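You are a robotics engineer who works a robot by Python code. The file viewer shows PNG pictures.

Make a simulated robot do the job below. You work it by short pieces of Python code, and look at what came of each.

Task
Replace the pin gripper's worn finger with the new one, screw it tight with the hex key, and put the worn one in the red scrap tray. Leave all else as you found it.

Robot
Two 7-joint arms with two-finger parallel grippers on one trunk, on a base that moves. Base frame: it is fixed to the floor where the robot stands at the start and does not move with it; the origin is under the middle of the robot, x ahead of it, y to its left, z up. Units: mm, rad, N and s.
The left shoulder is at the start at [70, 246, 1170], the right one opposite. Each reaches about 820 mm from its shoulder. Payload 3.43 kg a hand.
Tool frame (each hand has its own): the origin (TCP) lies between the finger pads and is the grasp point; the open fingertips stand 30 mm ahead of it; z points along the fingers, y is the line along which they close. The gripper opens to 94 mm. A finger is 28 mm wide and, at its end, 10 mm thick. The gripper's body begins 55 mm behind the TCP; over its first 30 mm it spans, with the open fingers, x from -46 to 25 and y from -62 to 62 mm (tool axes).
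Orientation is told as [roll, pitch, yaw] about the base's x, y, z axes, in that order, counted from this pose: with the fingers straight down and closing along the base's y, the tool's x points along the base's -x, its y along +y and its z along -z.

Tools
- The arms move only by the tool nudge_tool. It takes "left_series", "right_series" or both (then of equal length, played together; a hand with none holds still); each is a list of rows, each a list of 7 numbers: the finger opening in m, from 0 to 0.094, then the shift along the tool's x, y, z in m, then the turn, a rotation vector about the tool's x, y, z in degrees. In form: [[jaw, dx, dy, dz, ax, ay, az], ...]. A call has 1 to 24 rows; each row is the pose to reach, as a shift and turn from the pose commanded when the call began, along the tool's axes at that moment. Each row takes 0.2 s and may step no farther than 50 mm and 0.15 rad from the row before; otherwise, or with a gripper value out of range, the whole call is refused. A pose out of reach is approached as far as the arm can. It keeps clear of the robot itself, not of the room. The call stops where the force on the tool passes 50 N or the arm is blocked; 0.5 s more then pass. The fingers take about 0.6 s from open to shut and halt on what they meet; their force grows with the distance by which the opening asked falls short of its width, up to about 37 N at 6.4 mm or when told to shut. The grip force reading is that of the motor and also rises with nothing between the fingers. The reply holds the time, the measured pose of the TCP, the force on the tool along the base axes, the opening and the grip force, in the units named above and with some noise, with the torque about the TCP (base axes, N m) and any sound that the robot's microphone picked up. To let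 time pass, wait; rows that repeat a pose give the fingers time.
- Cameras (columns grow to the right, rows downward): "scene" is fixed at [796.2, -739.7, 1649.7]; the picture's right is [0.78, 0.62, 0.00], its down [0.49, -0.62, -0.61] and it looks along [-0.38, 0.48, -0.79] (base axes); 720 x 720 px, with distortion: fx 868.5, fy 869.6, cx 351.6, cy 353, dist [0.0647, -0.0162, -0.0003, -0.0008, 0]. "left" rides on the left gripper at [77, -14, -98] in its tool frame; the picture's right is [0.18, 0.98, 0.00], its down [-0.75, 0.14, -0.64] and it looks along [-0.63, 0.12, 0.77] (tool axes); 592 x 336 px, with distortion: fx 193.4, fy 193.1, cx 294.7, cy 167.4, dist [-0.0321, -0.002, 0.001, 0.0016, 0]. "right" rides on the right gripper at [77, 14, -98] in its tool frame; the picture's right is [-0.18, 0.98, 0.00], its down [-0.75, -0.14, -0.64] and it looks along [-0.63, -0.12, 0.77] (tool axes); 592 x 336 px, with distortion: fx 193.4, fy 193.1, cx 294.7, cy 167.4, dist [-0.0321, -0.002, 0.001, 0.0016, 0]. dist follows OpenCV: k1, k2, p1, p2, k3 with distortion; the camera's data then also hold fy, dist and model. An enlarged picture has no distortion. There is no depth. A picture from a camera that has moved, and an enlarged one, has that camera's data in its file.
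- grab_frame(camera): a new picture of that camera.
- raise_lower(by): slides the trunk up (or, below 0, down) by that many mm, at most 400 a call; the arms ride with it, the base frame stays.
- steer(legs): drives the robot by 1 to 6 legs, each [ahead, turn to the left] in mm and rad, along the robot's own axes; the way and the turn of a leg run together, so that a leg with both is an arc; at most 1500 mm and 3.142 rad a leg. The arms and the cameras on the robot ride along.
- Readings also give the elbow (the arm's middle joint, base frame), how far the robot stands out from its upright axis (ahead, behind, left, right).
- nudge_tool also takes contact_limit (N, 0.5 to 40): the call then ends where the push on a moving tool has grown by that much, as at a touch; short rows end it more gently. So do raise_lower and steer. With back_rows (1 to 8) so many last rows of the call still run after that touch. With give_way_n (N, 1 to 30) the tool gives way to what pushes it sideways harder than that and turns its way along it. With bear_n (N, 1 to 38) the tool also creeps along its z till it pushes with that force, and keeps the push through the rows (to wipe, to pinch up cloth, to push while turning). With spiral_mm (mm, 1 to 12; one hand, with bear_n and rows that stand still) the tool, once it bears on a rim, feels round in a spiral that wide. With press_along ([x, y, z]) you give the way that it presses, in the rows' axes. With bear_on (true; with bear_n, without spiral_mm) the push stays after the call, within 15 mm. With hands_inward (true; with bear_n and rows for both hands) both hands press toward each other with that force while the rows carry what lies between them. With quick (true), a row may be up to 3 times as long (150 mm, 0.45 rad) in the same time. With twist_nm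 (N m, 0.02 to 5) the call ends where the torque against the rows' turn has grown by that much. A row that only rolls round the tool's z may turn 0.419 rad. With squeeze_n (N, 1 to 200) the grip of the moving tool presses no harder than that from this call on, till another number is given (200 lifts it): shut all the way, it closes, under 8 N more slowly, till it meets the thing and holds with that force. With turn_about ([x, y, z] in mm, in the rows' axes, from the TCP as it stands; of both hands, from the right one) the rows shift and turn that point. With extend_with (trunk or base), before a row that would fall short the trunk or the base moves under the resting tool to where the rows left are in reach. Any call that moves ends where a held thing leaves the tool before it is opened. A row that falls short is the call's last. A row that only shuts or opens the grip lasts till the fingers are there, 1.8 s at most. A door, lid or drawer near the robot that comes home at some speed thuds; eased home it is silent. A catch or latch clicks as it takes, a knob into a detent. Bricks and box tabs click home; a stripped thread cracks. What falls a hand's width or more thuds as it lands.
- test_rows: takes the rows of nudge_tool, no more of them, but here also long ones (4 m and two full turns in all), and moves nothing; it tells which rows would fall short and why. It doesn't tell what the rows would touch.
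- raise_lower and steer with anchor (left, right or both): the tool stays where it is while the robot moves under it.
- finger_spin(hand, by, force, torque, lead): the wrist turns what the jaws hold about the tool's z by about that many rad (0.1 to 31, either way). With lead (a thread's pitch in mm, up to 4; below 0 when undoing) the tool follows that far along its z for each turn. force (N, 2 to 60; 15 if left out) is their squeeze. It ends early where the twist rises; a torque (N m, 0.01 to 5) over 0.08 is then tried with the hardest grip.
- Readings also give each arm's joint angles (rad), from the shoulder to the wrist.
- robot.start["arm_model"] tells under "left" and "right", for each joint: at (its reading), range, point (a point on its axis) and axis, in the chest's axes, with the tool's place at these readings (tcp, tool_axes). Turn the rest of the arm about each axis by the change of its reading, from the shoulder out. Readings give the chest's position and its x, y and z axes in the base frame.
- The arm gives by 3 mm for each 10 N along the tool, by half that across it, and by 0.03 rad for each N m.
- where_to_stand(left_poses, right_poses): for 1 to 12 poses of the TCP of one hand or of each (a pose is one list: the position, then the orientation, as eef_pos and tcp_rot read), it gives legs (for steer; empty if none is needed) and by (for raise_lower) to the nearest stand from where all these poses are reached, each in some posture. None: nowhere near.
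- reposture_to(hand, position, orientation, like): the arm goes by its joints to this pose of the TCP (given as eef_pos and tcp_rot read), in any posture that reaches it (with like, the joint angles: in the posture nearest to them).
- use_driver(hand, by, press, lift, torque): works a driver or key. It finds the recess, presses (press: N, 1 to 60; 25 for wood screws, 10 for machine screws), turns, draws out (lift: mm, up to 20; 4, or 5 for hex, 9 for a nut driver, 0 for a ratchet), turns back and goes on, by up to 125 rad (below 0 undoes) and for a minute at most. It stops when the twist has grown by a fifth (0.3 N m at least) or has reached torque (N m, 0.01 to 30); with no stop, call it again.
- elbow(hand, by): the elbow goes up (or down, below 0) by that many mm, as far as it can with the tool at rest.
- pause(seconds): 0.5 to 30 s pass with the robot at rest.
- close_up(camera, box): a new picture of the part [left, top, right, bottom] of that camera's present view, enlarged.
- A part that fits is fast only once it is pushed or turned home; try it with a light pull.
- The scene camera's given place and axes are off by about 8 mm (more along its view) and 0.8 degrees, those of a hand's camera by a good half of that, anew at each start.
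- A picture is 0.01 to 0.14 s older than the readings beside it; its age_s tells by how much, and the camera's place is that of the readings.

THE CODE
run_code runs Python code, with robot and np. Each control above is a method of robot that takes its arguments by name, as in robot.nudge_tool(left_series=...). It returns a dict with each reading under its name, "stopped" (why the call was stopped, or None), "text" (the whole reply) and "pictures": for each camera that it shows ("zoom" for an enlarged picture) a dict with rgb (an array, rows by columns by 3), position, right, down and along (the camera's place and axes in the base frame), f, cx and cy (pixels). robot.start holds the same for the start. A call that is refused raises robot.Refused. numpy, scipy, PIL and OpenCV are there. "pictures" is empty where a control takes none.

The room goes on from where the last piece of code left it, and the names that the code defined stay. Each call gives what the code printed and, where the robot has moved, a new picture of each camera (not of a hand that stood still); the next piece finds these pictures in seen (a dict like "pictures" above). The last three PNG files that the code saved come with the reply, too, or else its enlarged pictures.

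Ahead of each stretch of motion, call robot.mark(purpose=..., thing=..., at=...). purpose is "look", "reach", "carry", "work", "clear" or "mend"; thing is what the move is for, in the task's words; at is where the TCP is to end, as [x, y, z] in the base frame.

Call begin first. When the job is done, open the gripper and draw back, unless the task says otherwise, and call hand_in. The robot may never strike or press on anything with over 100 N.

Request:
begin()

```text
The code runs in /workdir/runs/start0.
time_s: 0.0
left_eef_pos: [486.1, -60.8, 1160.6]
left_tcp_rot: [0.001, -0.001, 0.003]
left_force: [0.4, -0.2, -1.1]
left_torque: [0.0, -0.04, 0.02]
left_grip_width: 93.9
left_grip_force: 0.0
left_joint angles: [2.197, 0.024, 1.276, 1.213, 1.634, 1.906, -2.663]
left_elbow: [307.5, 223.9, 1331.4]
right_eef_pos: [330.4, -484.9, 1188.6]
right_tcp_rot: [0.001, 0.0, -0.001]
right_force: [0.1, 0.1, -1.0]
right_torque: [0.02, -0.03, -0.02]
right_grip_width: 93.9
right_grip_force: 0.1
right_joint angles: [2.96, -0.178, -0.911, 1.913, 0.703, -1.504, -0.541]
right_elbow: [138.7, -218.8, 1451.4]
trunk travel left (down, up): [-750.0, 90.0]
robot x, y, heading: [1.4, 1.5, -0.001]
stands out: [541.0, 272.0, 309.0, 548.0]
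chest position: [0.3, -0.1, 1170.0]
chest axes: [[1.0, 0.0, -0.0001], [0.0, 1.0, 0.0001], [0.0001, -0.0001, 1.0]]
at 0 s; pictures: scene, right, left
```

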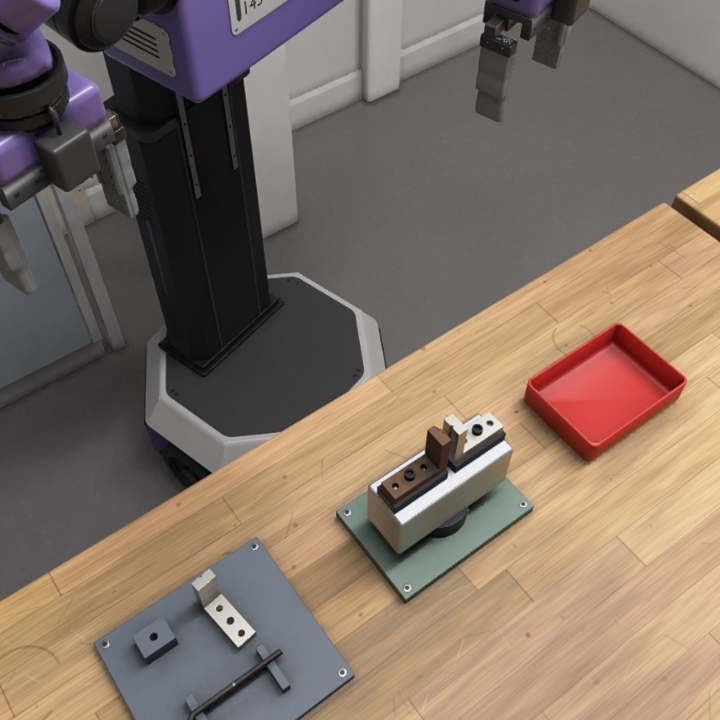

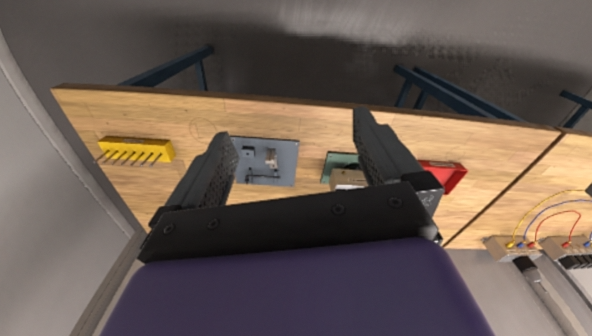

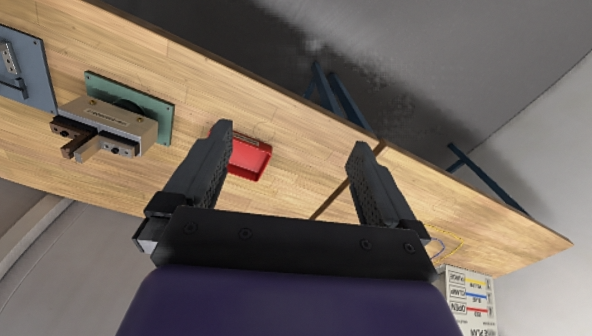

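```python
import numpy as np, cv2, json
from PIL import Image
print(robot.start.keys())
print(robot.start['arm_model'])
def save(p,name):
    Image.fromarray(p['rgb']).save(name)
def cam(p): return {k:v for k,v in p.items() if k!='rgb'}
for c,p in robot.start['pictures'].items(): print(c,cam(p))
Z={}
Z['g']=robot.close_up(camera='scene',box=[350,390,530,570])['pictures']['zoom']
Z['p']=robot.close_up(camera='scene',box=[120,540,300,720])['pictures']['zoom']
save(Z['g'],'a.png'); save(Z['p'],'b.png')
print(cam(Z['g']),Z['g']['rgb'].shape)
```

```text
dict_keys(['stopped', 'text', 'time_s', 'left_eef_pos', 'left_tcp_rot', 'left_force', 'left_torque', 'left_grip_width', 'left_grip_force', 'left_joint angles', 'left_elbow', 'right_eef_pos', 'right_tcp_rot', 'right_force', 'right_torque', 'right_grip_width', 'right_grip_force', 'right_joint angles', 'right_elbow', 'trunk travel left (down, up)', 'robot x, y, heading', 'stands out', 'chest position', 'chest axes', 'pictures', 'arm_model'])
{'left': {'at': [2.19667, 0.02461, 1.27531, 1.21231, 1.6338, 1.9066, -2.66355], 'range': [[-1.15192, 2.96706], [-0.40143, 2.56563], [-2.56563, 2.56563], [0.03491, 2.51327], [-2.86234, 2.86234], [-2.86234, 2.86234], [-3.00197, 3.00197]], 'point': [[69.9, 177.2, 0.1], [69.9, 246.4, 0.0], [140.2, 248.6, 50.9], [310.1, 225.2, 163.0], [380.0, 140.9, 181.3], [485.1, -60.8, 180.8], [485.1, -60.8, 125.8]], 'axis': [[0.0, -1.0, 0.0001], [-0.5859, 0.0001, 0.8104], [-0.8102, -0.0247, -0.5857], [0.5547, 0.2911, -0.7795], [-0.4619, 0.8869, 0.0025], [0.3973, 0.7695, 0.5001], [-0.0006, 0.0004, 1.0]], 'slides': [False, False, False, False, False, False, False], 'tcp': [485.2, -60.9, -9.2], 'tool_axes': [[-1.0, -0.001, -0.0006], [-0.001, 1.0, -0.0004], [0.0006, -0.0004, -1.0]]}, 'right': {'at': [2.96008, -0.17837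, -0.91019, 1.91271, 0.70284, -1.5043, -0.5414], 'range': [[-1.15192, 2.96706], [-0.40143, 2.56563], [-2.56563, 2.56563], [0.03491, 2.51327], [-2.86234, 2.86234], [-2.86234, 2.86234], [-3.00197, 3.00197]], 'point': [[69.9, -176.9, 0.1], [69.9, -246.1, 0.1], [85.3, -230.7, 84.2], [139.9, -217.7, 281.2], [208.2, -305.2, 276.5], [329.3, -485.3, 208.5], [329.4, -485.3, 153.5]], 'axis': [[0.0, -1.0, 0.0001], [0.9836, 0.0, -0.1804], [0.1775, 0.1776, 0.968], [0.757, 0.6038, -0.2496], [0.5328, -0.7917, -0.2989], [-0.4453, -0.7427, -0.5001], [0.001, -0.0007, -1.0]], 'slides': [False, False, False, False, False, False, False], 'tcp': [329.5, -485.4, 18.5], 'tool_axes': [[-1.0, -0.0006, -0.001], [-0.0006, 1.0, -0.0007], [0.001, -0.0007, -1.0]]}}
scene {'position': array([ 796.2, -739.7, 1649.7]), 'right': array([0.7844, 0.6202, 0.    ]), 'down': array([ 0.4905, -0.6204, -0.612 ]), 'along': array([-0.3796,  0.4801, -0.7909]), 'f': 868.5, 'cx': 351.6, 'cy': 353.0, 'fy': 869.6, 'dist': array([ 0.0647, -0.0162, -0.0003, -0.0008,  0.    ]), 'model': 'radial', 'age_s': 0.04}
right {'position': array([ 252.3, -471.9, 1286.4]), 'right': array([1.833e-01, 9.831e-01, 7.000e-04]), 'down': array([ 0.753 , -0.1408,  0.6428]), 'along': array([ 0.632 , -0.1173, -0.7661]), 'f': 193.4, 'cx': 294.7, 'cy': 167.4, 'fy': 193.1, 'dist': array([-0.0321, -0.002 ,  0.001 ,  0.0016,  0.    ]), 'model': 'radial', 'age_s': 0.045}
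left {'position': array([ 408.1,  -75.8, 1259.7]), 'right': array([-0.1857,  0.9826,  0.    ]), 'down': array([0.7531, 0.1423, 0.6424]), 'along': array([ 0.6313,  0.1193, -0.7663]), 'f': 193.4, 'cx': 294.7, 'cy': 167.4, 'fy': 193.1, 'dist': array([-0.0321, -0.002 ,  0.001 ,  0.0016,  0.    ]), 'model': 'radial', 'age_s': 0.02}
{'position': array([ 796.2, -739.7, 1649.7]), 'right': array([0.7844, 0.6202, 0.    ]), 'down': array([ 0.4905, -0.6204, -0.612 ]), 'along': array([-0.3796,  0.4801, -0.7909]), 'f': 3482.9, 'cx': 6.2, 'cy': -146.9, 'age_s': 0.04} (720, 720, 3)
at 0 s; pictures: a.png, b.png
```

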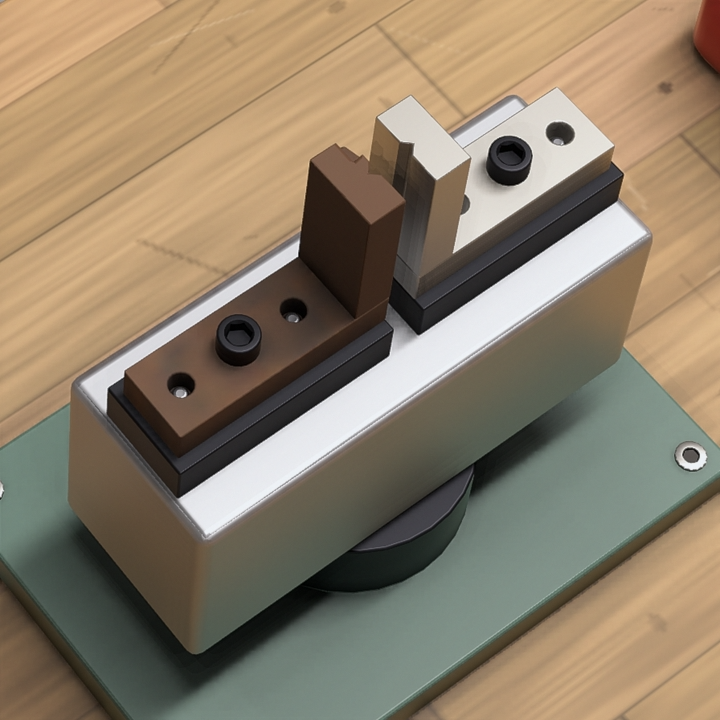

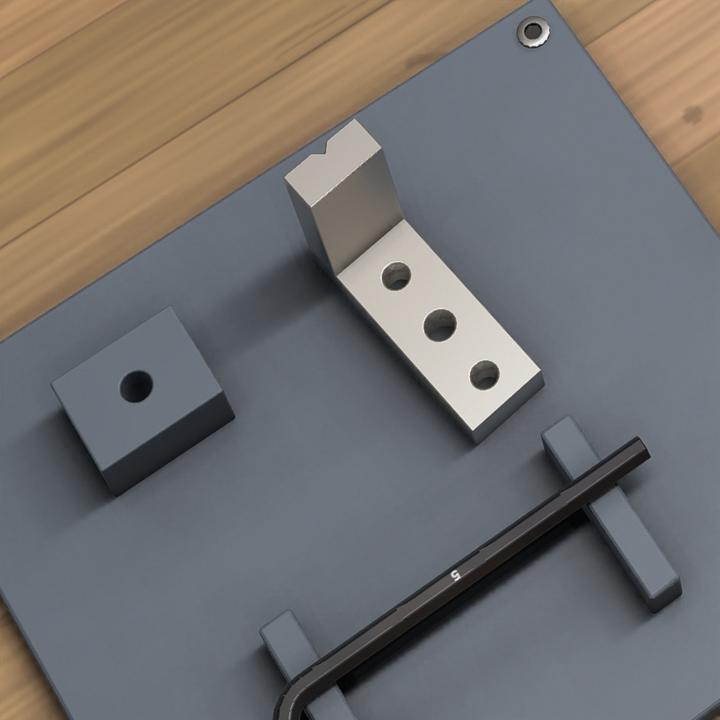

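```python
Z['r1']=robot.close_up(camera='right',box=[215,120,315,200])['pictures']['zoom']
Z['l1']=robot.close_up(camera='left',box=[30,60,190,180])['pictures']['zoom']
Z['l2']=robot.close_up(camera='left',box=[0,20,100,130])['pictures']['zoom']
save(Z['r1'],'a.png'); save(Z['l1'],'b.png'); save(Z['l2'],'c.png')
for k in ['r1','l1','l2']: print(cam(Z[k]),Z[k]['rgb'].shape)
```

```text
{'position': array([ 252.3, -471.9, 1286.4]), 'right': array([1.833e-01, 9.831e-01, 7.000e-04]), 'down': array([ 0.753 , -0.1408,  0.6428]), 'along': array([ 0.632 , -0.1173, -0.7661]), 'f': 800.2, 'cx': 420.5, 'cy': 198.6, 'age_s': 0.045} (335, 592, 3)
{'position': array([ 408.1,  -75.8, 1259.7]), 'right': array([-0.1857,  0.9826,  0.    ]), 'down': array([0.7531, 0.1423, 0.6424]), 'along': array([ 0.6313,  0.1193, -0.7663]), 'f': 479.4, 'cx': 797.7, 'cy': 301.4, 'age_s': 0.02} (335, 592, 3)
{'position': array([ 408.1,  -75.8, 1259.7]), 'right': array([-0.1857,  0.9826,  0.    ]), 'down': array([0.7531, 0.1423, 0.6424]), 'along': array([ 0.6313,  0.1193, -0.7663]), 'f': 446.9, 'cx': 955.9, 'cy': 425.5, 'age_s': 0.02} (335, 592, 3)
at 0 s; pictures: a.png, b.png, c.png
```

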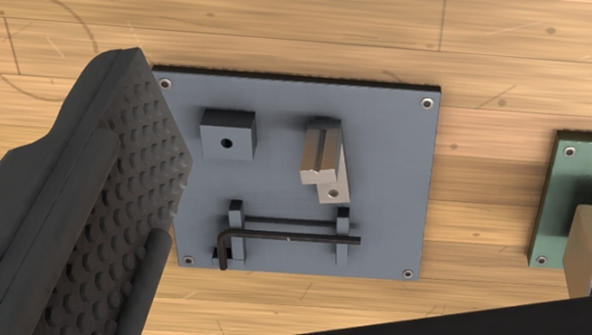

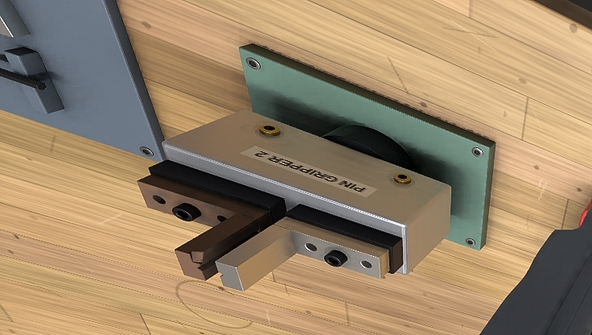

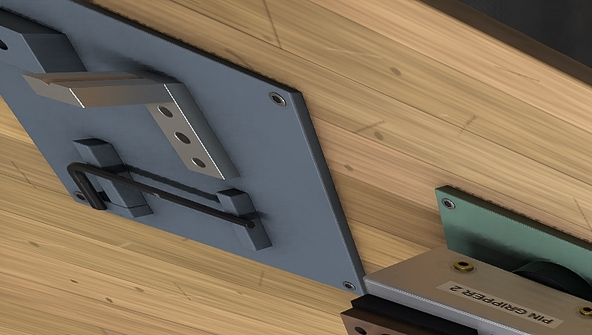

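```python
Z['r2']=robot.close_up(camera='right',box=[85,120,185,180])['pictures']['zoom']
Z['s2']=robot.close_up(camera='scene',box=[170,600,290,720])['pictures']['zoom']
Z['s3']=robot.close_up(camera='scene',box=[370,400,490,520])['pictures']['zoom']
save(Z['r2'],'a.png'); save(Z['s2'],'b.png'); save(Z['s3'],'c.png')
```

```text
at 0 s; pictures: a.png, b.png, c.png
```

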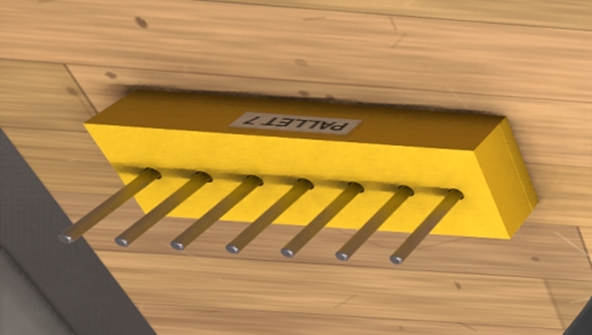

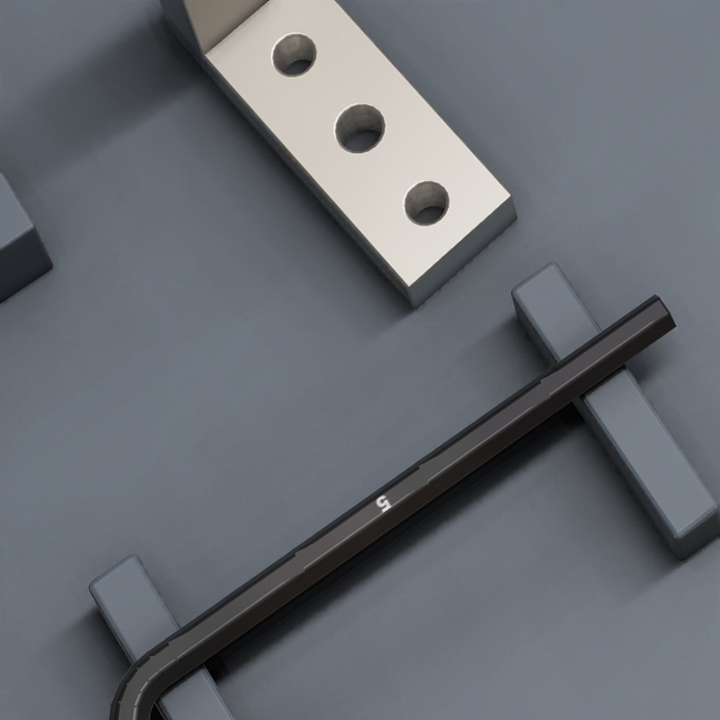

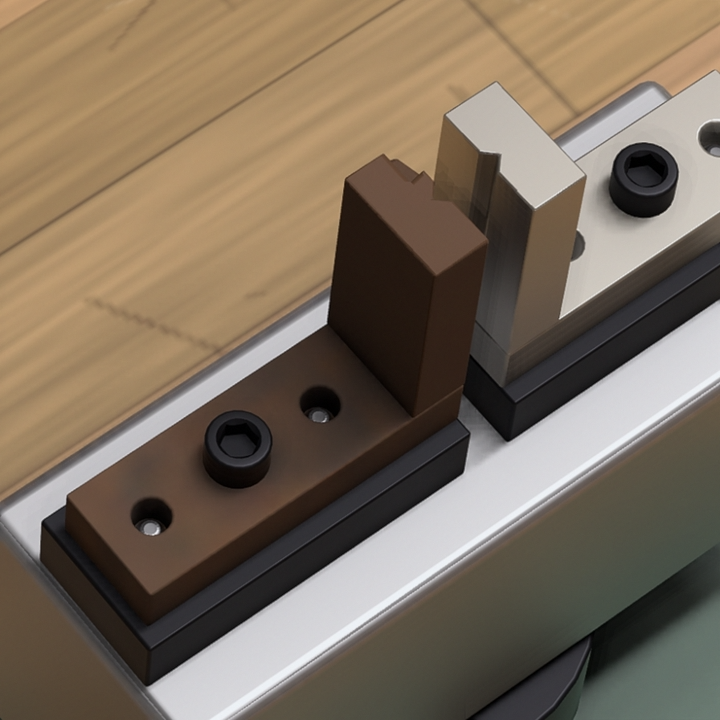

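```python
from scipy.spatial.transform import Rotation as Rot
from scipy.optimize import least_squares
np.set_printoptions(precision=2,suppress=True,linewidth=150)
def Rc(p): return np.array([p['right'],p['down'],p['along']],float)
def norm_xy(p,u,v):
    if 'dist' in p:
        K=np.array([[p['f'],0,p['cx']],[0,p['fy'],p['cy']],[0,0,1.]])
        return cv2.undistortPointsIter(np.array([[[u,v]]],float),K,np.array(p['dist'],float),None,None,(3,50,1e-9))[0,0]
    return np.array([(u-p['cx'])/p['f'],(v-p['cy'])/p['f']])
def ray(p,u,v):
    x,y=norm_xy(p,u,v); d=Rc(p).T@np.array([x,y,1.]); return np.array(p['position'],float),d/np.linalg.norm(d)
def tri(obs):
    A=np.zeros((3,3));b=np.zeros(3);rs=[ray(*o) for o in obs]
    for o,d in rs:
        M=np.eye(3)-np.outer(d,d);A+=M;b+=M@o
    P=np.linalg.solve(A,b)
    return P,np.array([np.linalg.norm(np.cross(P-o,d)) for o,d in rs])
def onz(p,u,v,z):
    o,d=ray(p,u,v);return o+d*(z-o[2])/d[2]
def proj(p,P):
    P=np.atleast_2d(np.array(P,float));q=(P-p['position'])@Rc(p).T
    if 'dist' in p:
        K=np.array([[p['f'],0,p['cx']],[0,p['fy'],p['cy']],[0,0,1.]])
        return cv2.projectPoints(q,np.zeros(3),np.zeros(3),K,np.array(p['dist'],float))[0][:,0]
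    return np.c_[p['cx']+p['f']*q[:,0]/q[:,2],p['cy']+p['f']*q[:,1]/q[:,2]]
S0=robot.start['pictures']['scene']
print('screw worn',tri([(Z['g'],238,333),(Z['l1'],183,213)]))
print('screw good',tri([(Z['g'],509,154),(Z['l1'],336,260)]))
print('plate bolt near-left',tri([(Z['p'],533,31),(Z['r1'],427,103),(Z['l2'],278,99)]))
print('plate bolt far-left',tri([(S0,343,673),(Z['r1'],407,273),(Z['l2'],349,286)]))
print('plate bolt near-right',tri([(S0,106,644),(Z['r1'],165,84)]))
print('block hole',tri([(Z['p'],136,385),(Z['r1'],226,143)]))
print('key tip',tri([(Z['p'],644,447),(Z['r1'],360,241),(Z['l2'],256,224)]))
print('key 5',tri([(Z['p'],455,575),(Z['r1'],288,239),(Z['l2'],155,195)]))
print('key short end',tri([(Z['r1'],223,268),(Z['l2'],102,208)]))
print('new hole3',tri([(Z['p'],485,374),(Z['r1'],333,193),(Z['l2'],199,163)]))
print('new hole2',tri([(Z['p'],440,325),(Z['l2'],182,138)]))
print('new hole1',tri([(Z['p'],396,275),(Z['l2'],166,112)]))
print('green bolt',tri([(S0,348,512),(Z['l1'],253,63),(Z['r1'],570,151)]))
print('green bolt2',tri([(S0,527,504),(Z['l1'],470,242)]))
```

```text
screw worn (array([ 611.43, -414.87, 1005.56]), array([7.59, 7.59]))
screw good (array([ 631.42, -339.76, 1004.81]), array([8.36, 8.36]))
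plate bolt near-left (array([ 508.68, -515.18,  893.27]), array([5.5 , 2.42, 7.26]))
plate bolt far-left (array([ 645.77, -553.48,  893.25]), array([5.03, 3.24, 7.58]))
plate bolt near-right (array([ 464.76, -661.21,  893.65]), array([1.35, 1.35]))
block hole (array([ 499.31, -633.7 ,  911.06]), array([1.58, 1.58]))
key tip (array([ 596.53, -574.98,  906.13]), array([5.58, 1.91, 7.05]))
key 5 (array([ 583.78, -620.18,  910.97]), array([4.78, 3.2 , 6.83]))
key short end (array([ 609. , -674.8,  903. ]), array([3.65, 3.65]))
new hole3 (array([ 557.79, -583.9 ,  903.22]), array([5.01, 3.02, 7.12]))
new hole2 (array([ 544.12, -582.05,  905.81]), array([5.65, 5.65]))
new hole1 (array([ 528.95, -579.8 ,  905.56]), array([5.8, 5.8]))
green bolt (array([ 556.94, -434.61,  896.69]), array([5.44, 7.69, 2.91]))
green bolt2 (array([ 685.64, -320.25,  900.4 ]), array([5.19, 5.19]))
at 0 s; pictures: none, as the robot has not moved
```

```python
def height(p,top,bot,zb):
    B=onz(p,*bot,zb)
    r=least_squares(lambda h:proj(p,B+[0,0,h[0]])[0]-np.array(top),[5.])
    return r.x[0],r.fun
s=Z['s3'];z0=997
c=[onz(s,*q,z0) for q in [(67,494),(149,597),(415,415),(328,325)]]
print(np.array(c));print('foot w',np.linalg.norm(c[0]-c[1]),np.linalg.norm(c[2]-c[3]),'len',np.linalg.norm(c[1]-c[2]),np.linalg.norm(c[0]-c[3]))
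ax=(c[2]+c[3]-c[0]-c[1]);print('axis deg',np.degrees(np.arctan2(ax[1],ax[0])))
print('blade h',height(s,(436,277),(415,415),z0),height(s,(345,179),(328,325),z0))
hb=height(s,(436,277),(415,415),z0)[0]
t=[onz(s,*q,z0+hb) for q in [(345,179),(436,277),(487,241),(384,153)]];print(np.array(t),np.linalg.norm(t[1]-t[2]))
print('foot thick',height(s,(149,625),(149,597),z0))
for n,q in dict(d1=(152,516),d2=(320,404)).items(): print(n,onz(s,*q,z0))
print('screw top',onz(s,237,438,z0+6),'base',onz(s,236,461,z0))
print('good screw',onz(s,644,169,z0+6))
p=Z['p'];z1=903
c=[onz(p,*q,z1) for q in [(475,430),(542,371),(404,219),(337,275)]]
print(np.array(c));print('foot w',np.linalg.norm(c[0]-c[1]),np.linalg.norm(c[2]-c[3]),'len',np.linalg.norm(c[1]-c[2]),np.linalg.norm(c[0]-c[3]))
print('blade h',height(p,(311,207),(337,275),z1),height(p,(382,149),(404,219),z1))
for q in [(396,275),(440,325),(485,374)]: print(onz(p,*q,z1))
print('foot thick',height(p,(478,444),(475,430),z1))
print('block h',height(p,(116,496),(104,472),911))
print('block',np.array([onz(p,*q,911) for q in [(51,383),(171,306),(226,392),(104,472),(136,385)]]))
print('key',onz(p,644,447,910),onz(p,300,690,910))
print('rest h',height(p,(654,615),(648,598),910))
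print('tray',np.array([onz(S0,*q,920) for q in [(526,385),(618,323),(687,381),(592,447)]]))
```

```text
[[ 588.88 -436.87  997.  ]
 [ 607.74 -442.79  997.  ]
 [ 620.24 -395.71  997.  ]
 [ 601.79 -391.23  997.  ]]
foot w 19.769350246952534 18.99169702378481 len 48.7094758416961 47.43605685079014
axis deg 74.67859268138724
blade h (np.float64(37.42895766042135), array([0.54, 0.08])) (np.float64(38.964622489589026), array([1.51, 0.19]))
[[ 601.09 -390.45 1034.43]
 [ 620.15 -395.74 1034.43]
 [ 622.37 -386.57 1034.43]
 [ 602.88 -383.54 1034.43]] 9.431906807238656
foot thick (np.float64(-8.242009392797895), array([-2.37, -0.19]))
d1 [ 600.44 -432.23  997.  ]
d2 [ 608.51 -402.68  997.  ]
screw top [ 604.23 -417.57 1003.  ] base [ 604.54 -417.7   997.  ]
good screw [ 624.56 -343.96 1003.  ]
[[ 559.4  -595.68  903.  ]
 [ 562.04 -577.23  903.  ]
 [ 514.84 -570.79  903.  ]
 [ 512.16 -589.31  903.  ]]
foot w 18.629564421424423 18.718825422386153 len 47.638177228533934 47.67408718621279
blade h (np.float64(38.08383702471766), array([ 2.18, -0.76])) (np.float64(38.10569652354271), array([ 1.1 , -0.33]))
[ 522.36 -581.25  903.  ]
[ 537.7  -583.48  903.  ]
[ 552.8  -585.38  903.  ]
foot thick (np.float64(-8.624357715580965), array([ 1.11, -0.32]))
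block h (np.float64(-14.939418474749607), array([ 1.08, -0.59]))
block [[ 483.93 -646.04  911.  ]
 [ 491.83 -618.25  911.  ]
 [ 514.68 -624.2   911.  ]
 [ 506.72 -652.2   911.  ]
 [ 498.5  -635.07  911.  ]]
key [ 592.16 -577.49  910.  ] [ 569.89 -658.07  910.  ]
rest h (np.float64(-11.950202460864274), array([-2.41,  0.49]))
tray [[ 612.82 -217.94  920.  ]
 [ 647.34  -85.16  920.  ]
 [ 739.05 -111.42  920.  ]
 [ 701.88 -242.12  920.  ]]
at 0 s; pictures: none, as the robot has not moved
```

```python
Z['hl']=robot.close_up(camera='scene',box=[455,0,595,140])['pictures']['zoom']
Z['hr']=robot.close_up(camera='scene',box=[0,100,200,300])['pictures']['zoom']
Z['rf']=robot.close_up(camera='right',box=[120,80,460,272])['pictures']['zoom']
save(Z['hl'],'a.png'); save(Z['hr'],'b.png'); save(Z['rf'],'c.png')
def Rt(rpy):
    return Rot.from_euler('xyz',rpy).as_matrix()@np.diag([-1.,1,-1])
st=robot.start
for h,k in (('left','hl'),('right','hr')):
    P=np.array(st[h+'_eef_pos']);R=Rt(st[h+'_tcp_rot'])
    for sy in (-1,1):
        print(h,sy,proj(Z[k],[P+R@np.array([x,sy*y,30]) for x,y in [(-14,47),(14,47),(14,57),(-14,57)]]).tolist())
print('table edge',onz(S0,0,601,885),onz(S0,668,203,885))
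```

```text
left -1 [[339.3791174543844, 614.0641956894533], [210.15018790283807, 555.8275332819826], [181.05606062220068, 582.215308467961], [310.6649797714075, 641.133370195909]]
left 1 [[593.8166916245189, 374.2027318958235], [468.1434834354819, 321.8329193058571], [494.0433210691524, 298.342299146047], [619.3411071365445, 350.1405481277229]]
right -1 [[186.15311602526776, 670.8689082637549], [100.0909667641331, 610.01510280516], [62.31784970157901, 637.2393222111589], [148.3955514290335, 698.9804793186198]]
right 1 [[515.9903607463417, 425.29578296631405], [430.4373701967213, 371.92453293935455], [463.15009374478836, 348.347491050926], [548.6162666000449, 401.0048764832413]]
table edge [ 355.86 -693.27  885.  ] [595.43 162.76 885.  ]
at 0 s; pictures: a.png, b.png, c.png
```

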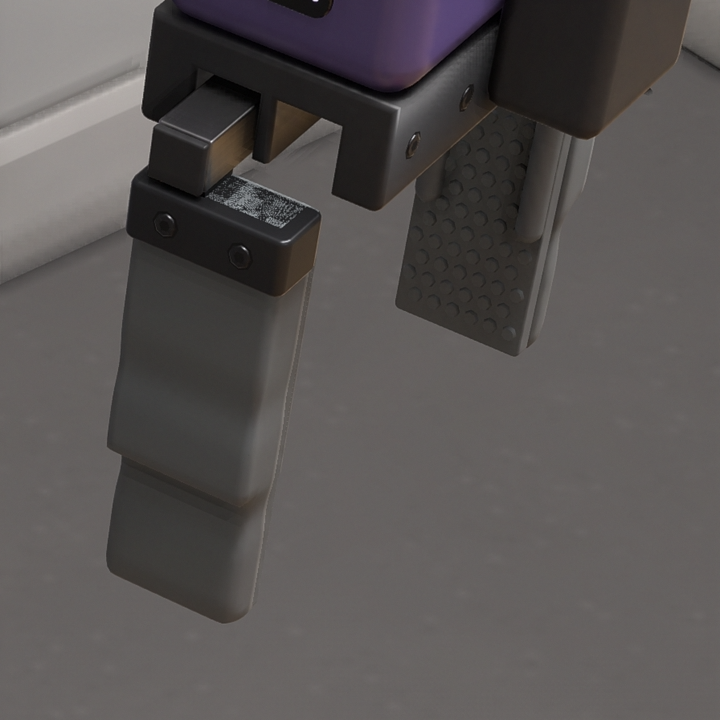

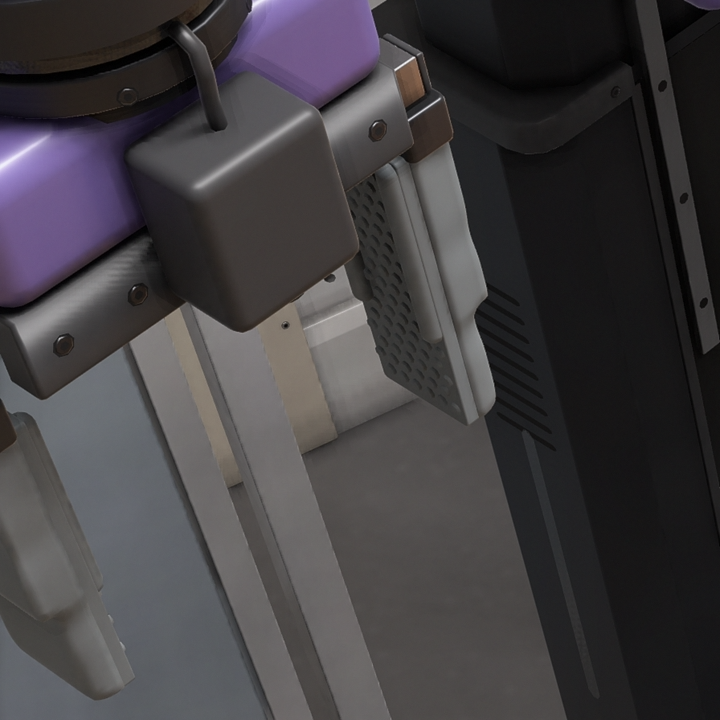

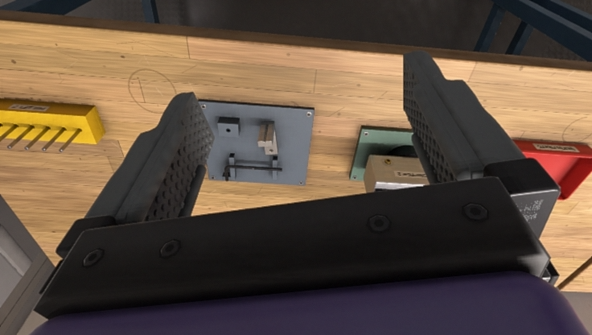

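```python
for i in range(4):
    r=robot.grab_frame(camera='left')
    print(list(r.keys()) if i==0 else '',cam(r['pictures']['left'])['position'],np.round(r['pictures']['left']['along'],4).tolist())
print(r['text'])
r=robot.close_up(camera='left',box=[130,60,460,247]);Z['lf']=r['pictures']['zoom'];print(r['text']);save(Z['lf'],'a.png')
Z['t']=robot.close_up(camera='scene',box=[510,300,700,490])['pictures']['zoom'];save(Z['t'],'b.png')
Z['r3']=robot.close_up(camera='right',box=[90,0,592,200])['pictures']['zoom'];save(Z['r3'],'c.png')
L=[[590,-605,935,0,0,-0.27],[505,-630,940,0,0,-0.27],[612,-412,1030,0,0,-0.27],[612,-412,1130,0,0,-0.27],[680,-160,960,0,0,-0.27]]
Rr=[[612,-412,1085,0,0,-0.27],[612,-412,1150,0,0,-0.27]]
print(robot.where_to_stand(left_poses=L,right_poses=Rr)['text'])
```

```text
['stopped', 'text', 'taken', 'pictures'] [ 408.1  -75.8 1259.7] [0.6313, 0.1193, -0.7663]
 [ 408.1  -75.8 1259.7] [0.6313, 0.1193, -0.7663]
 [ 408.1  -75.8 1259.7] [0.6313, 0.1193, -0.7663]
 [ 408.1  -75.8 1259.7] [0.6313, 0.1193, -0.7663]
taken
1.72 times; it has an f, cx and cy of its own
legs: [[0.0, -0.895], [480.2, 0.0], [0.0, 0.634]]
by: -100.0
at 0 s; pictures: scene, a.png, b.png, c.png
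```

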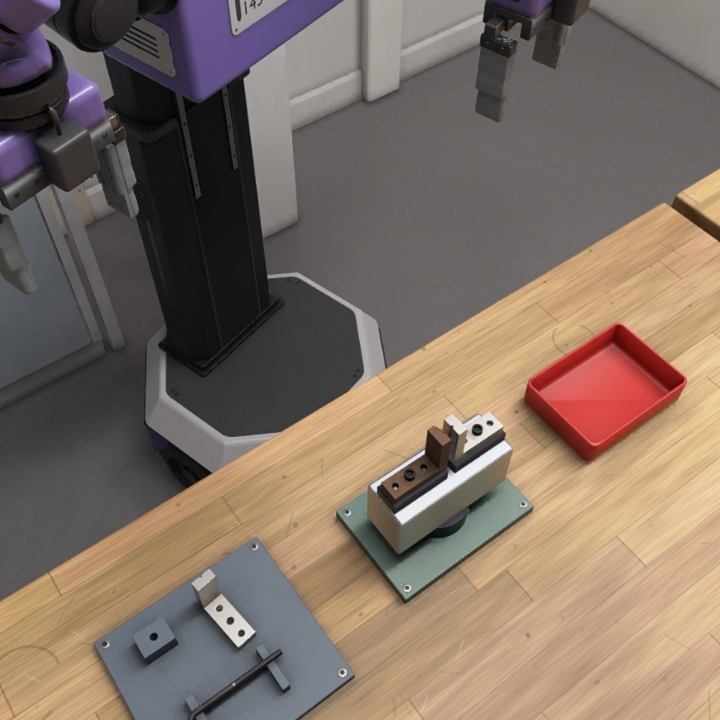

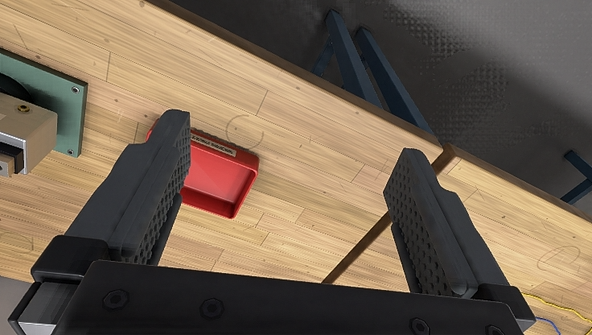

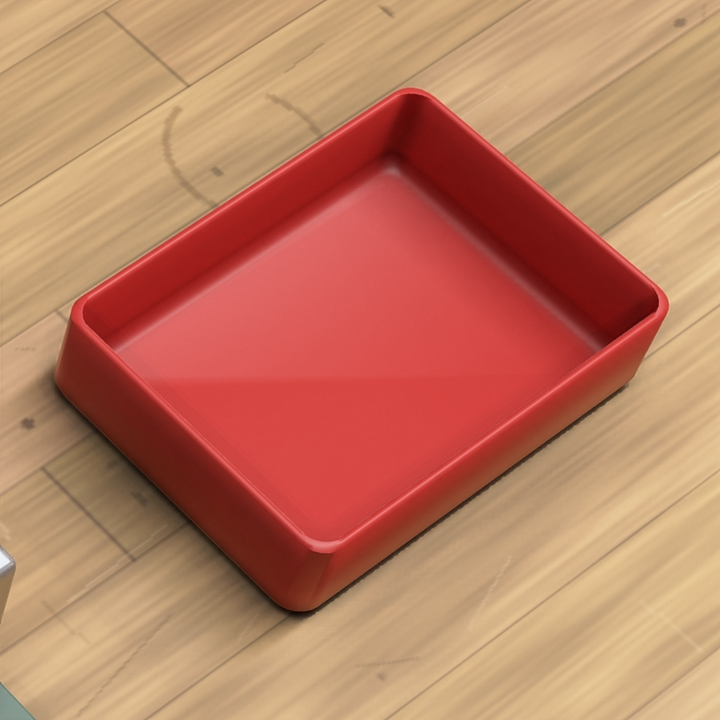

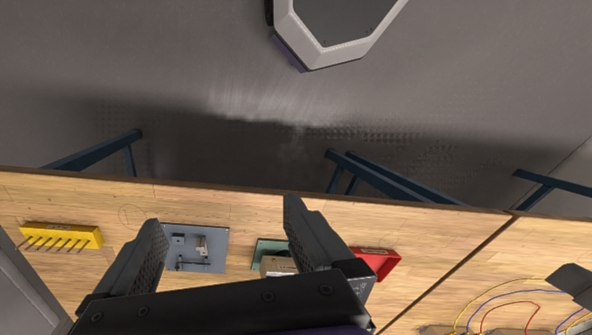

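```python
st=robot.start
def mk(p,camname,stand=0,rd=None):
    d=dict(p);d['cam']=camname;d['stand']=stand
    if camname!='scene':
        rd=rd or st
        d['P']=np.array(rd[camname+'_eef_pos']);d['R']=Rt(rd[camname+'_tcp_rot'])
    return d
for k in ['g','p','s2','s3','hl','hr','t']: Z[k]=mk(Z[k],'scene')
for k in ['r1','r2','rf','r3']: Z[k]=mk(Z[k],'right')
for k in ['l1','l2','lf']: Z[k]=mk(Z[k],'left')
Z['S0']=mk(S0,'scene')
Z['rfa']=mk(robot.close_up(camera='right',box=[200,115,260,185])['pictures']['zoom'],'right')
Z['rfb']=mk(robot.close_up(camera='right',box=[325,95,385,185])['pictures']['zoom'],'right')
Z['lfa']=mk(robot.close_up(camera='left',box=[200,110,260,180])['pictures']['zoom'],'left')
def up(k,name,s=2):
    im=Image.fromarray(Z[k]['rgb']);im.resize((im.width*s,im.height*s),Image.LANCZOS).save(name)
up('rfa','a.png');up('rfb','b.png');up('lfa','c.png')
for h,k in (('right','rfa'),('right','rfb'),('left','lfa')):
    P=Z[k]['P'];R=Z[k]['R']
    for sy in (-1,1):
        print(k,sy,(2*proj(Z[k],[P+R@np.array([x,sy*47,30]) for x in (14,-14)])).round(0).tolist())
```

```text
rfa -1 [[616.0, 182.0], [737.0, 453.0]]
rfa 1 [[1821.0, -22.0], [1811.0, 292.0]]
rfb -1 [[-315.0, 290.0], [-221.0, 501.0]]
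rfb 1 [[623.0, 131.0], [615.0, 376.0]]
lfa -1 [[626.0, 23.0], [632.0, 334.0]]
lfa 1 [[1817.0, 226.0], [1695.0, 495.0]]
at 0 s; pictures: a.png, b.png, c.png
```

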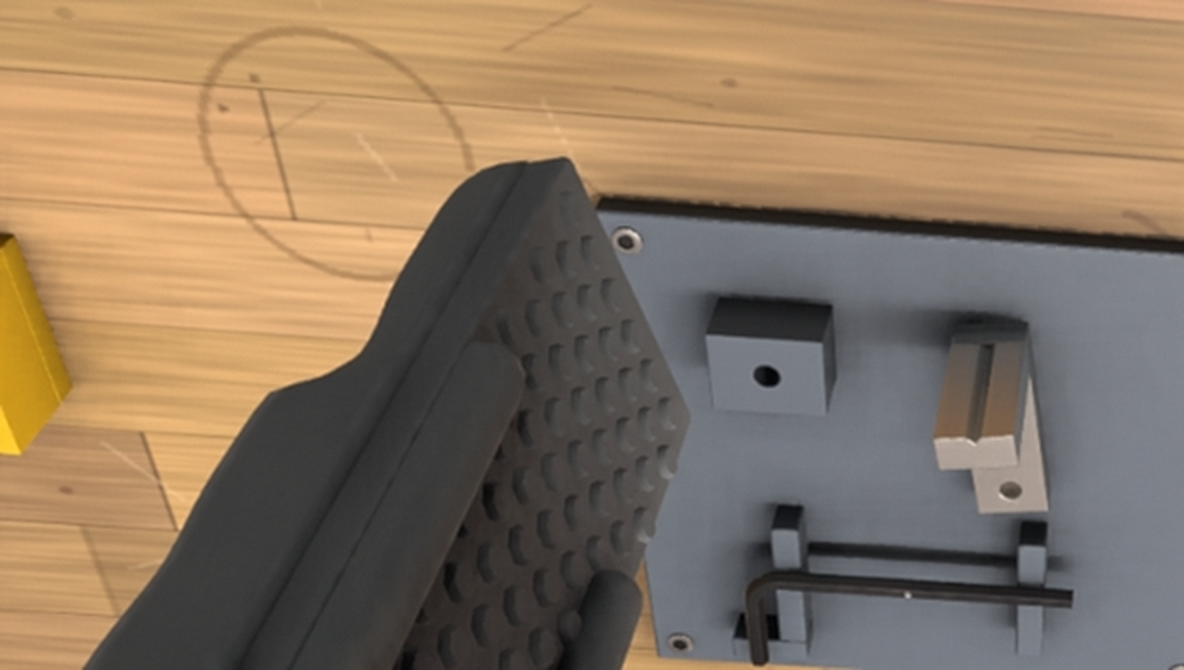

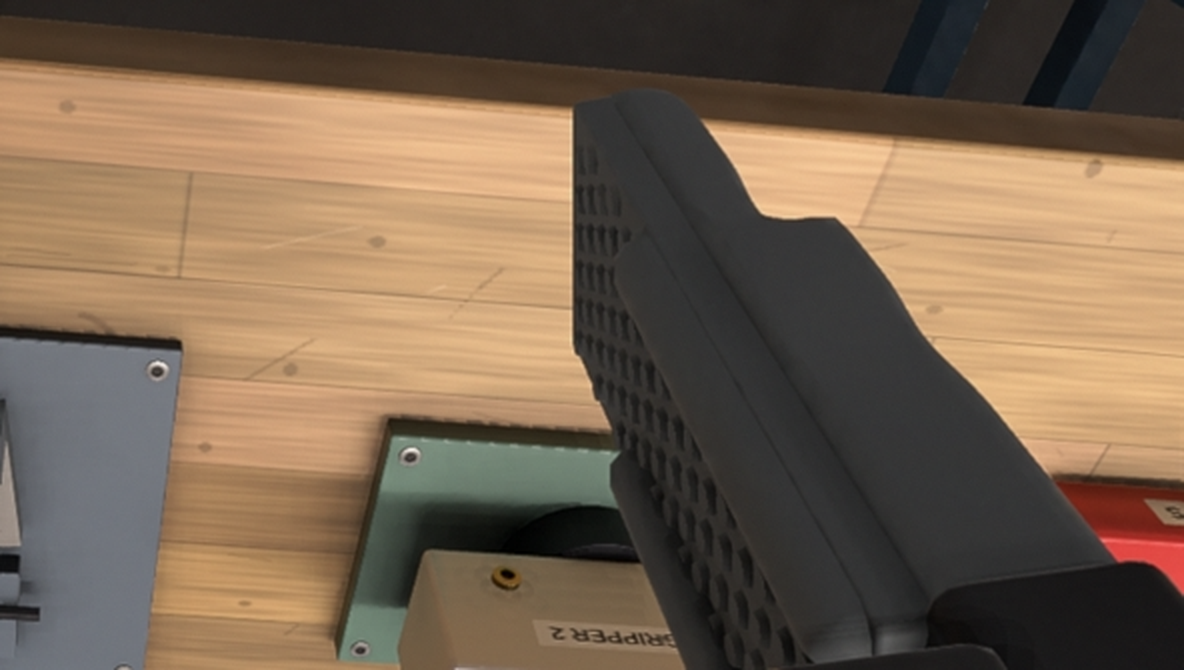

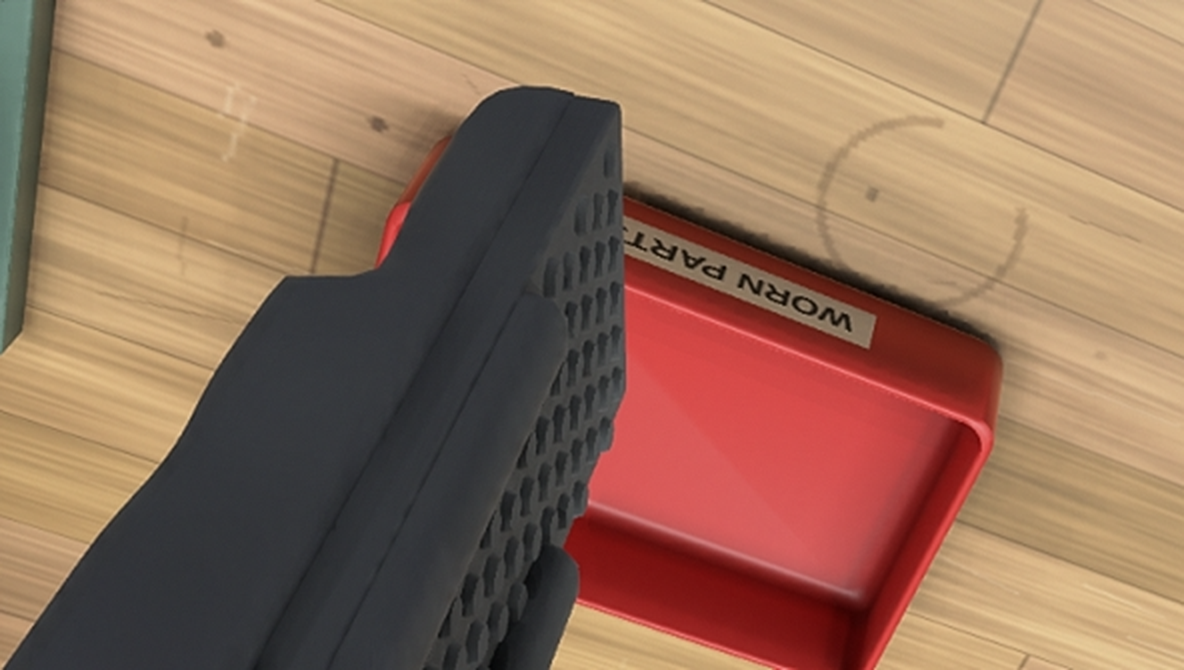

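```python
OBS=[]   # (pic key, feature name, u, v, sigma px)
HOBS=[]  # (pic key, hand, P, R, gap, sx, sy, u, v, sigma)
def ob(k,s=1,sig=1.5,**kw):
    for n,(u,v) in kw.items(): OBS.append((k,n,(u+.5)/s-.5,(v+.5)/s-.5,sig))
def hob(k,hand,rd,sx,sy,u,v,s=1,sig=2.):
    HOBS.append((k,hand,np.array(rd[hand+'_eef_pos']),Rt(rd[hand+'_tcp_rot']),rd[hand+'_grip_width'],sx,sy,(u+.5)/s-.5,(v+.5)/s-.5,sig))
hob('rfa','right',st,1,-1,567,157,2);hob('rfa','right',st,-1,-1,690,416,2)
hob('rfb','right',st,1,1,573,103,2);hob('rfb','right',st,-1,1,574,349,2)
hob('lfa','left',st,1,-1,620,101,2);hob('lfa','left',st,-1,-1,626,390,2)
hob('lf','left',st,1,1,403,148,1,1);hob('lf','left',st,-1,1,384,190,1,1)
hob('hl','left',st,1,1,396,308,1,4);hob('hl','left',st,-1,1,519,356,1,4)
hob('hr','right',st,1,1,384,372,1,4);hob('hr','right',st,-1,1,470,426,1,4);hob('hr','right',st,-1,-1,134,678,1,4)
ob('g',sw=(238,333),sg=(509,154),gb_fl=(691,455),gh2=(560,133))
ob('l1',sw=(183,214),sg=(336,260),gb_nr=(253,63),gb_nl=(477,152),gb_fl=(470,242),gh2=(366,264),pb_fl=(147,152))
ob('p',pb_nl=(533,31),bh=(136,385),k5=(455,575),nh3=(485,374),nh2=(440,325),nh1=(396,275),ktip=(644,447),nc1=(475,430),nc2=(542,371))
ob('S0',sig=0.7,pb_fl=(343,673),pb_nr=(106,644),gb_nr=(348,512),gb_fr=(407,588))
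ob('rfa',2,pb_nr=(626,240),pb_fr=(679,643),bh=(767,376),nh3=(1010,490),k5=(908,595),ktip=(1073,599),kend=(760,662),nc1=(978,512),nc2=(1047,510))
ob('rfb',2,pb_nl=(157,370),gb_nr=(409,456),gb_fr=(360,649))
ob('r1',pb_fl=(407,273))
ob('l2',pb_nl=(278,99),pb_fl=(349,286),pb_fr=(80,197),k5=(155,195),ktip=(256,224),kend=(102,208),nh3=(199,163),nh2=(182,138),nh1=(166,112),gb_nr=(448,204))
CAL=dict(scene=np.zeros(6),left=np.zeros(6),right=np.zeros(6))
FG=np.array([13.3,0.5,30.]);PTS={};STAND={0:np.zeros(3)};SHOT={}
def corr(p,cal=None,stand=None,shot=None):
    cal=cal or CAL;stand=stand or STAND;shot=SHOT if shot is None else shot
    c=cal[p['cam']];q=dict(p);R=Rc(p).T
    U,_,V=np.linalg.svd(R);R=U@V
    pos=np.array(p['position'])+R@c[:3];R=R@Rot.from_rotvec(c[3:]/1000).as_matrix()
    if p['cam']!='scene':
        key=(p['cam'],)+tuple(np.round(p['P'],2))
        if key in shot:
            e=shot[key];dR=Rot.from_rotvec(e[3:]/1000).as_matrix();pos=p['P']+dR@(pos-p['P'])+e[:3];R=dR@R
    else:
        pass
    q['position']=pos;q['right'],q['down'],q['along']=R.T
    return q
EXTRA=[]
def BA(verbose=True):
    global FG
    names=sorted({o[1] for o in OBS});keys=sorted({o[0] for o in OBS}|{o[0] for o in HOBS})
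    shots=sorted({(Z[k]['cam'],)+tuple(np.round(Z[k]['P'],2)) for k in keys if Z[k]['cam']!='scene'})
    for n in names:
        if n not in PTS:
            oo=[(corr(Z[o[0]]),o[2],o[3]) for o in OBS if o[1]==n]
            PTS[n]=tri(oo)[0] if len(oo)>1 else onz(*oo[0],950)
    x0=np.concatenate([CAL['scene'],CAL['left'],CAL['right'],FG]+[SHOT.get(s,np.zeros(6)) for s in shots]+[PTS[n] for n in names])
    def unpack(x):
        cal=dict(scene=x[:6],left=x[6:12],right=x[12:18]);fg=x[18:21];i=21
        sh={s:x[i+6*j:i+6*j+6] for j,s in enumerate(shots)};i+=6*len(shots)
        return cal,fg,sh,{n:x[i+3*j:i+3*j+3] for j,n in enumerate(names)}
    byk={k:[o for o in OBS if o[0]==k] for k in keys}
    def res(x,lab=None):
        cal,fg,sh,pts=unpack(x);r=[]
        C={k:corr(Z[k],cal,None,sh) for k in keys}
        for k in keys:
            if byk[k]:
                e=(proj(C[k],[pts[o[1]] for o in byk[k]])-np.array([o[2:4] for o in byk[k]]))/np.array([[o[4]] for o in byk[k]])
                r.append(e.ravel())
                if lab is not None: lab+=[(k,o[1],ee) for o,ee in zip(byk[k],e)]
        for k,h,P,R,g,sx,sy,u,v,sig in HOBS:
            key=(h,)+tuple(np.round(P,2));e=sh.get(key,np.zeros(6))
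            X=P+e[:3]+Rot.from_rotvec(e[3:]/1000).as_matrix()@R@np.array([sx*fg[0],sy*(g/2+fg[1]),fg[2]])
            e=(proj(C[k],X)[0]-[u,v])/sig;r.append(e)
            if lab is not None: lab.append((k,(h,sx,sy),e))
        r.append(cal['scene']/[6,6,9,10,10,10]);r.append(cal['left']/[3,3,4,6,6,6]);r.append(cal['right']/[3,3,4,6,6,6])
        r.append((fg-[13.5,0.5,30])/[0.7,0.5,0.3])
        for s in shots: r.append(sh[s]/[.5,.5,.5,2,2,2])
        for f in EXTRA: r.append(np.atleast_1d(f(pts)))
        return np.concatenate(r)
    o=least_squares(res,x0,loss='soft_l1',f_scale=2,max_nfev=30,x_scale='jac')
    cal,FG,sh,pts=unpack(o.x);CAL.update(cal);SHOT.update(sh);PTS.update(pts)
    if verbose:
        lab=[];res(o.x,lab);print('cost',o.cost,'big',[(a,b,c.round(1)) for a,b,c in lab if np.abs(c).max()>2])
        cov=np.linalg.pinv(o.jac.T@o.jac);sd=unpack(np.sqrt(np.diag(cov)))
        for c in CAL: print(c,CAL[c],sd[0][c])
        print('fg',FG)
        for n in names: print(n,PTS[n],sd[3][n])
EXTRA.append(lambda p:np.array([p[a][2]-p['pb_nl'][2] for a in ('pb_nr','pb_fl','pb_fr')]+[p[a][2]-p['gb_nr'][2] for a in ('gb_nl','gb_fl','gb_fr')]+[p['sw'][2]-p['sg'][2]]+[p[a][2]-p['nh3'][2] for a in ('nh1','nh2','nc1','nc2')])/0.1)
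BA()
```

```text
cost 44.32506668823416 big [('l1', 'sg', array([-3.1, -0.8])), ('l1', 'gb_nl', array([-2.4,  0.3])), ('l1', 'gb_fl', array([-2.2,  0.3]))]
scene [ 4.35  0.   -0.83 -0.48  5.5  12.  ] [3.71 3.4  2.87 4.3  4.54 2.7 ]
left [ 0.64 -4.85 -4.05 -3.24  1.06  4.3 ] [0.56 0.67 1.19 3.95 3.17 2.95]
right [ 4.51  3.43 -2.77  0.   -2.09  7.55] [0.61 0.73 1.11 4.05 3.27 3.23]
fg [13.57  0.71 29.78]
bh [ 501.78 -630.51  911.31] [1.44 1.28 2.02]
gb_fl [ 686.04 -323.33  899.31] [1.57 1.58 1.81]
gb_fr [ 646.41 -459.86  899.32] [1.66 1.3  1.81]
gb_nl [ 596.65 -297.15  899.32] [1.89 2.59 1.81]
gb_nr [ 557.55 -432.38  899.32] [1.37 1.2  1.81]
gh2 [ 636.82 -326.45  998.15] [1.28 1.33 1.43]
k5 [ 582.69 -618.44  911.31] [1.6  1.24 2.08]
kend [ 601.58 -669.26  908.6 ] [2.03 1.99 2.39]
ktip [ 595.46 -573.2   906.41] [1.58 1.19 2.08]
nc1 [ 563.25 -592.    903.33] [1.52 1.2  1.95]
nc2 [ 566.16 -573.52  903.33] [1.5  1.18 1.95]
nh1 [ 526.36 -577.07  903.34] [1.44 1.19 1.95]
nh2 [ 541.63 -579.56  903.34] [1.47 1.19 1.95]
nh3 [ 556.8  -581.61  903.34] [1.49 1.18 1.94]
pb_fl [ 645.49 -552.46  893.57] [1.71 1.25 1.94]
pb_fr [ 602.52 -699.91  893.58] [2.05 2.05 1.95]
pb_nl [ 508.07 -512.17  893.57] [1.35 1.12 1.94]
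pb_nr [ 466.37 -657.69  893.57] [1.51 1.45 1.94]
sg [ 632.37 -341.42 1004.  ] [1.27 1.38 1.42]
sw [ 611.11 -414.56 1004.01] [1.3  1.15 1.42]
at 0 s; pictures: none, as the robot has not moved
```

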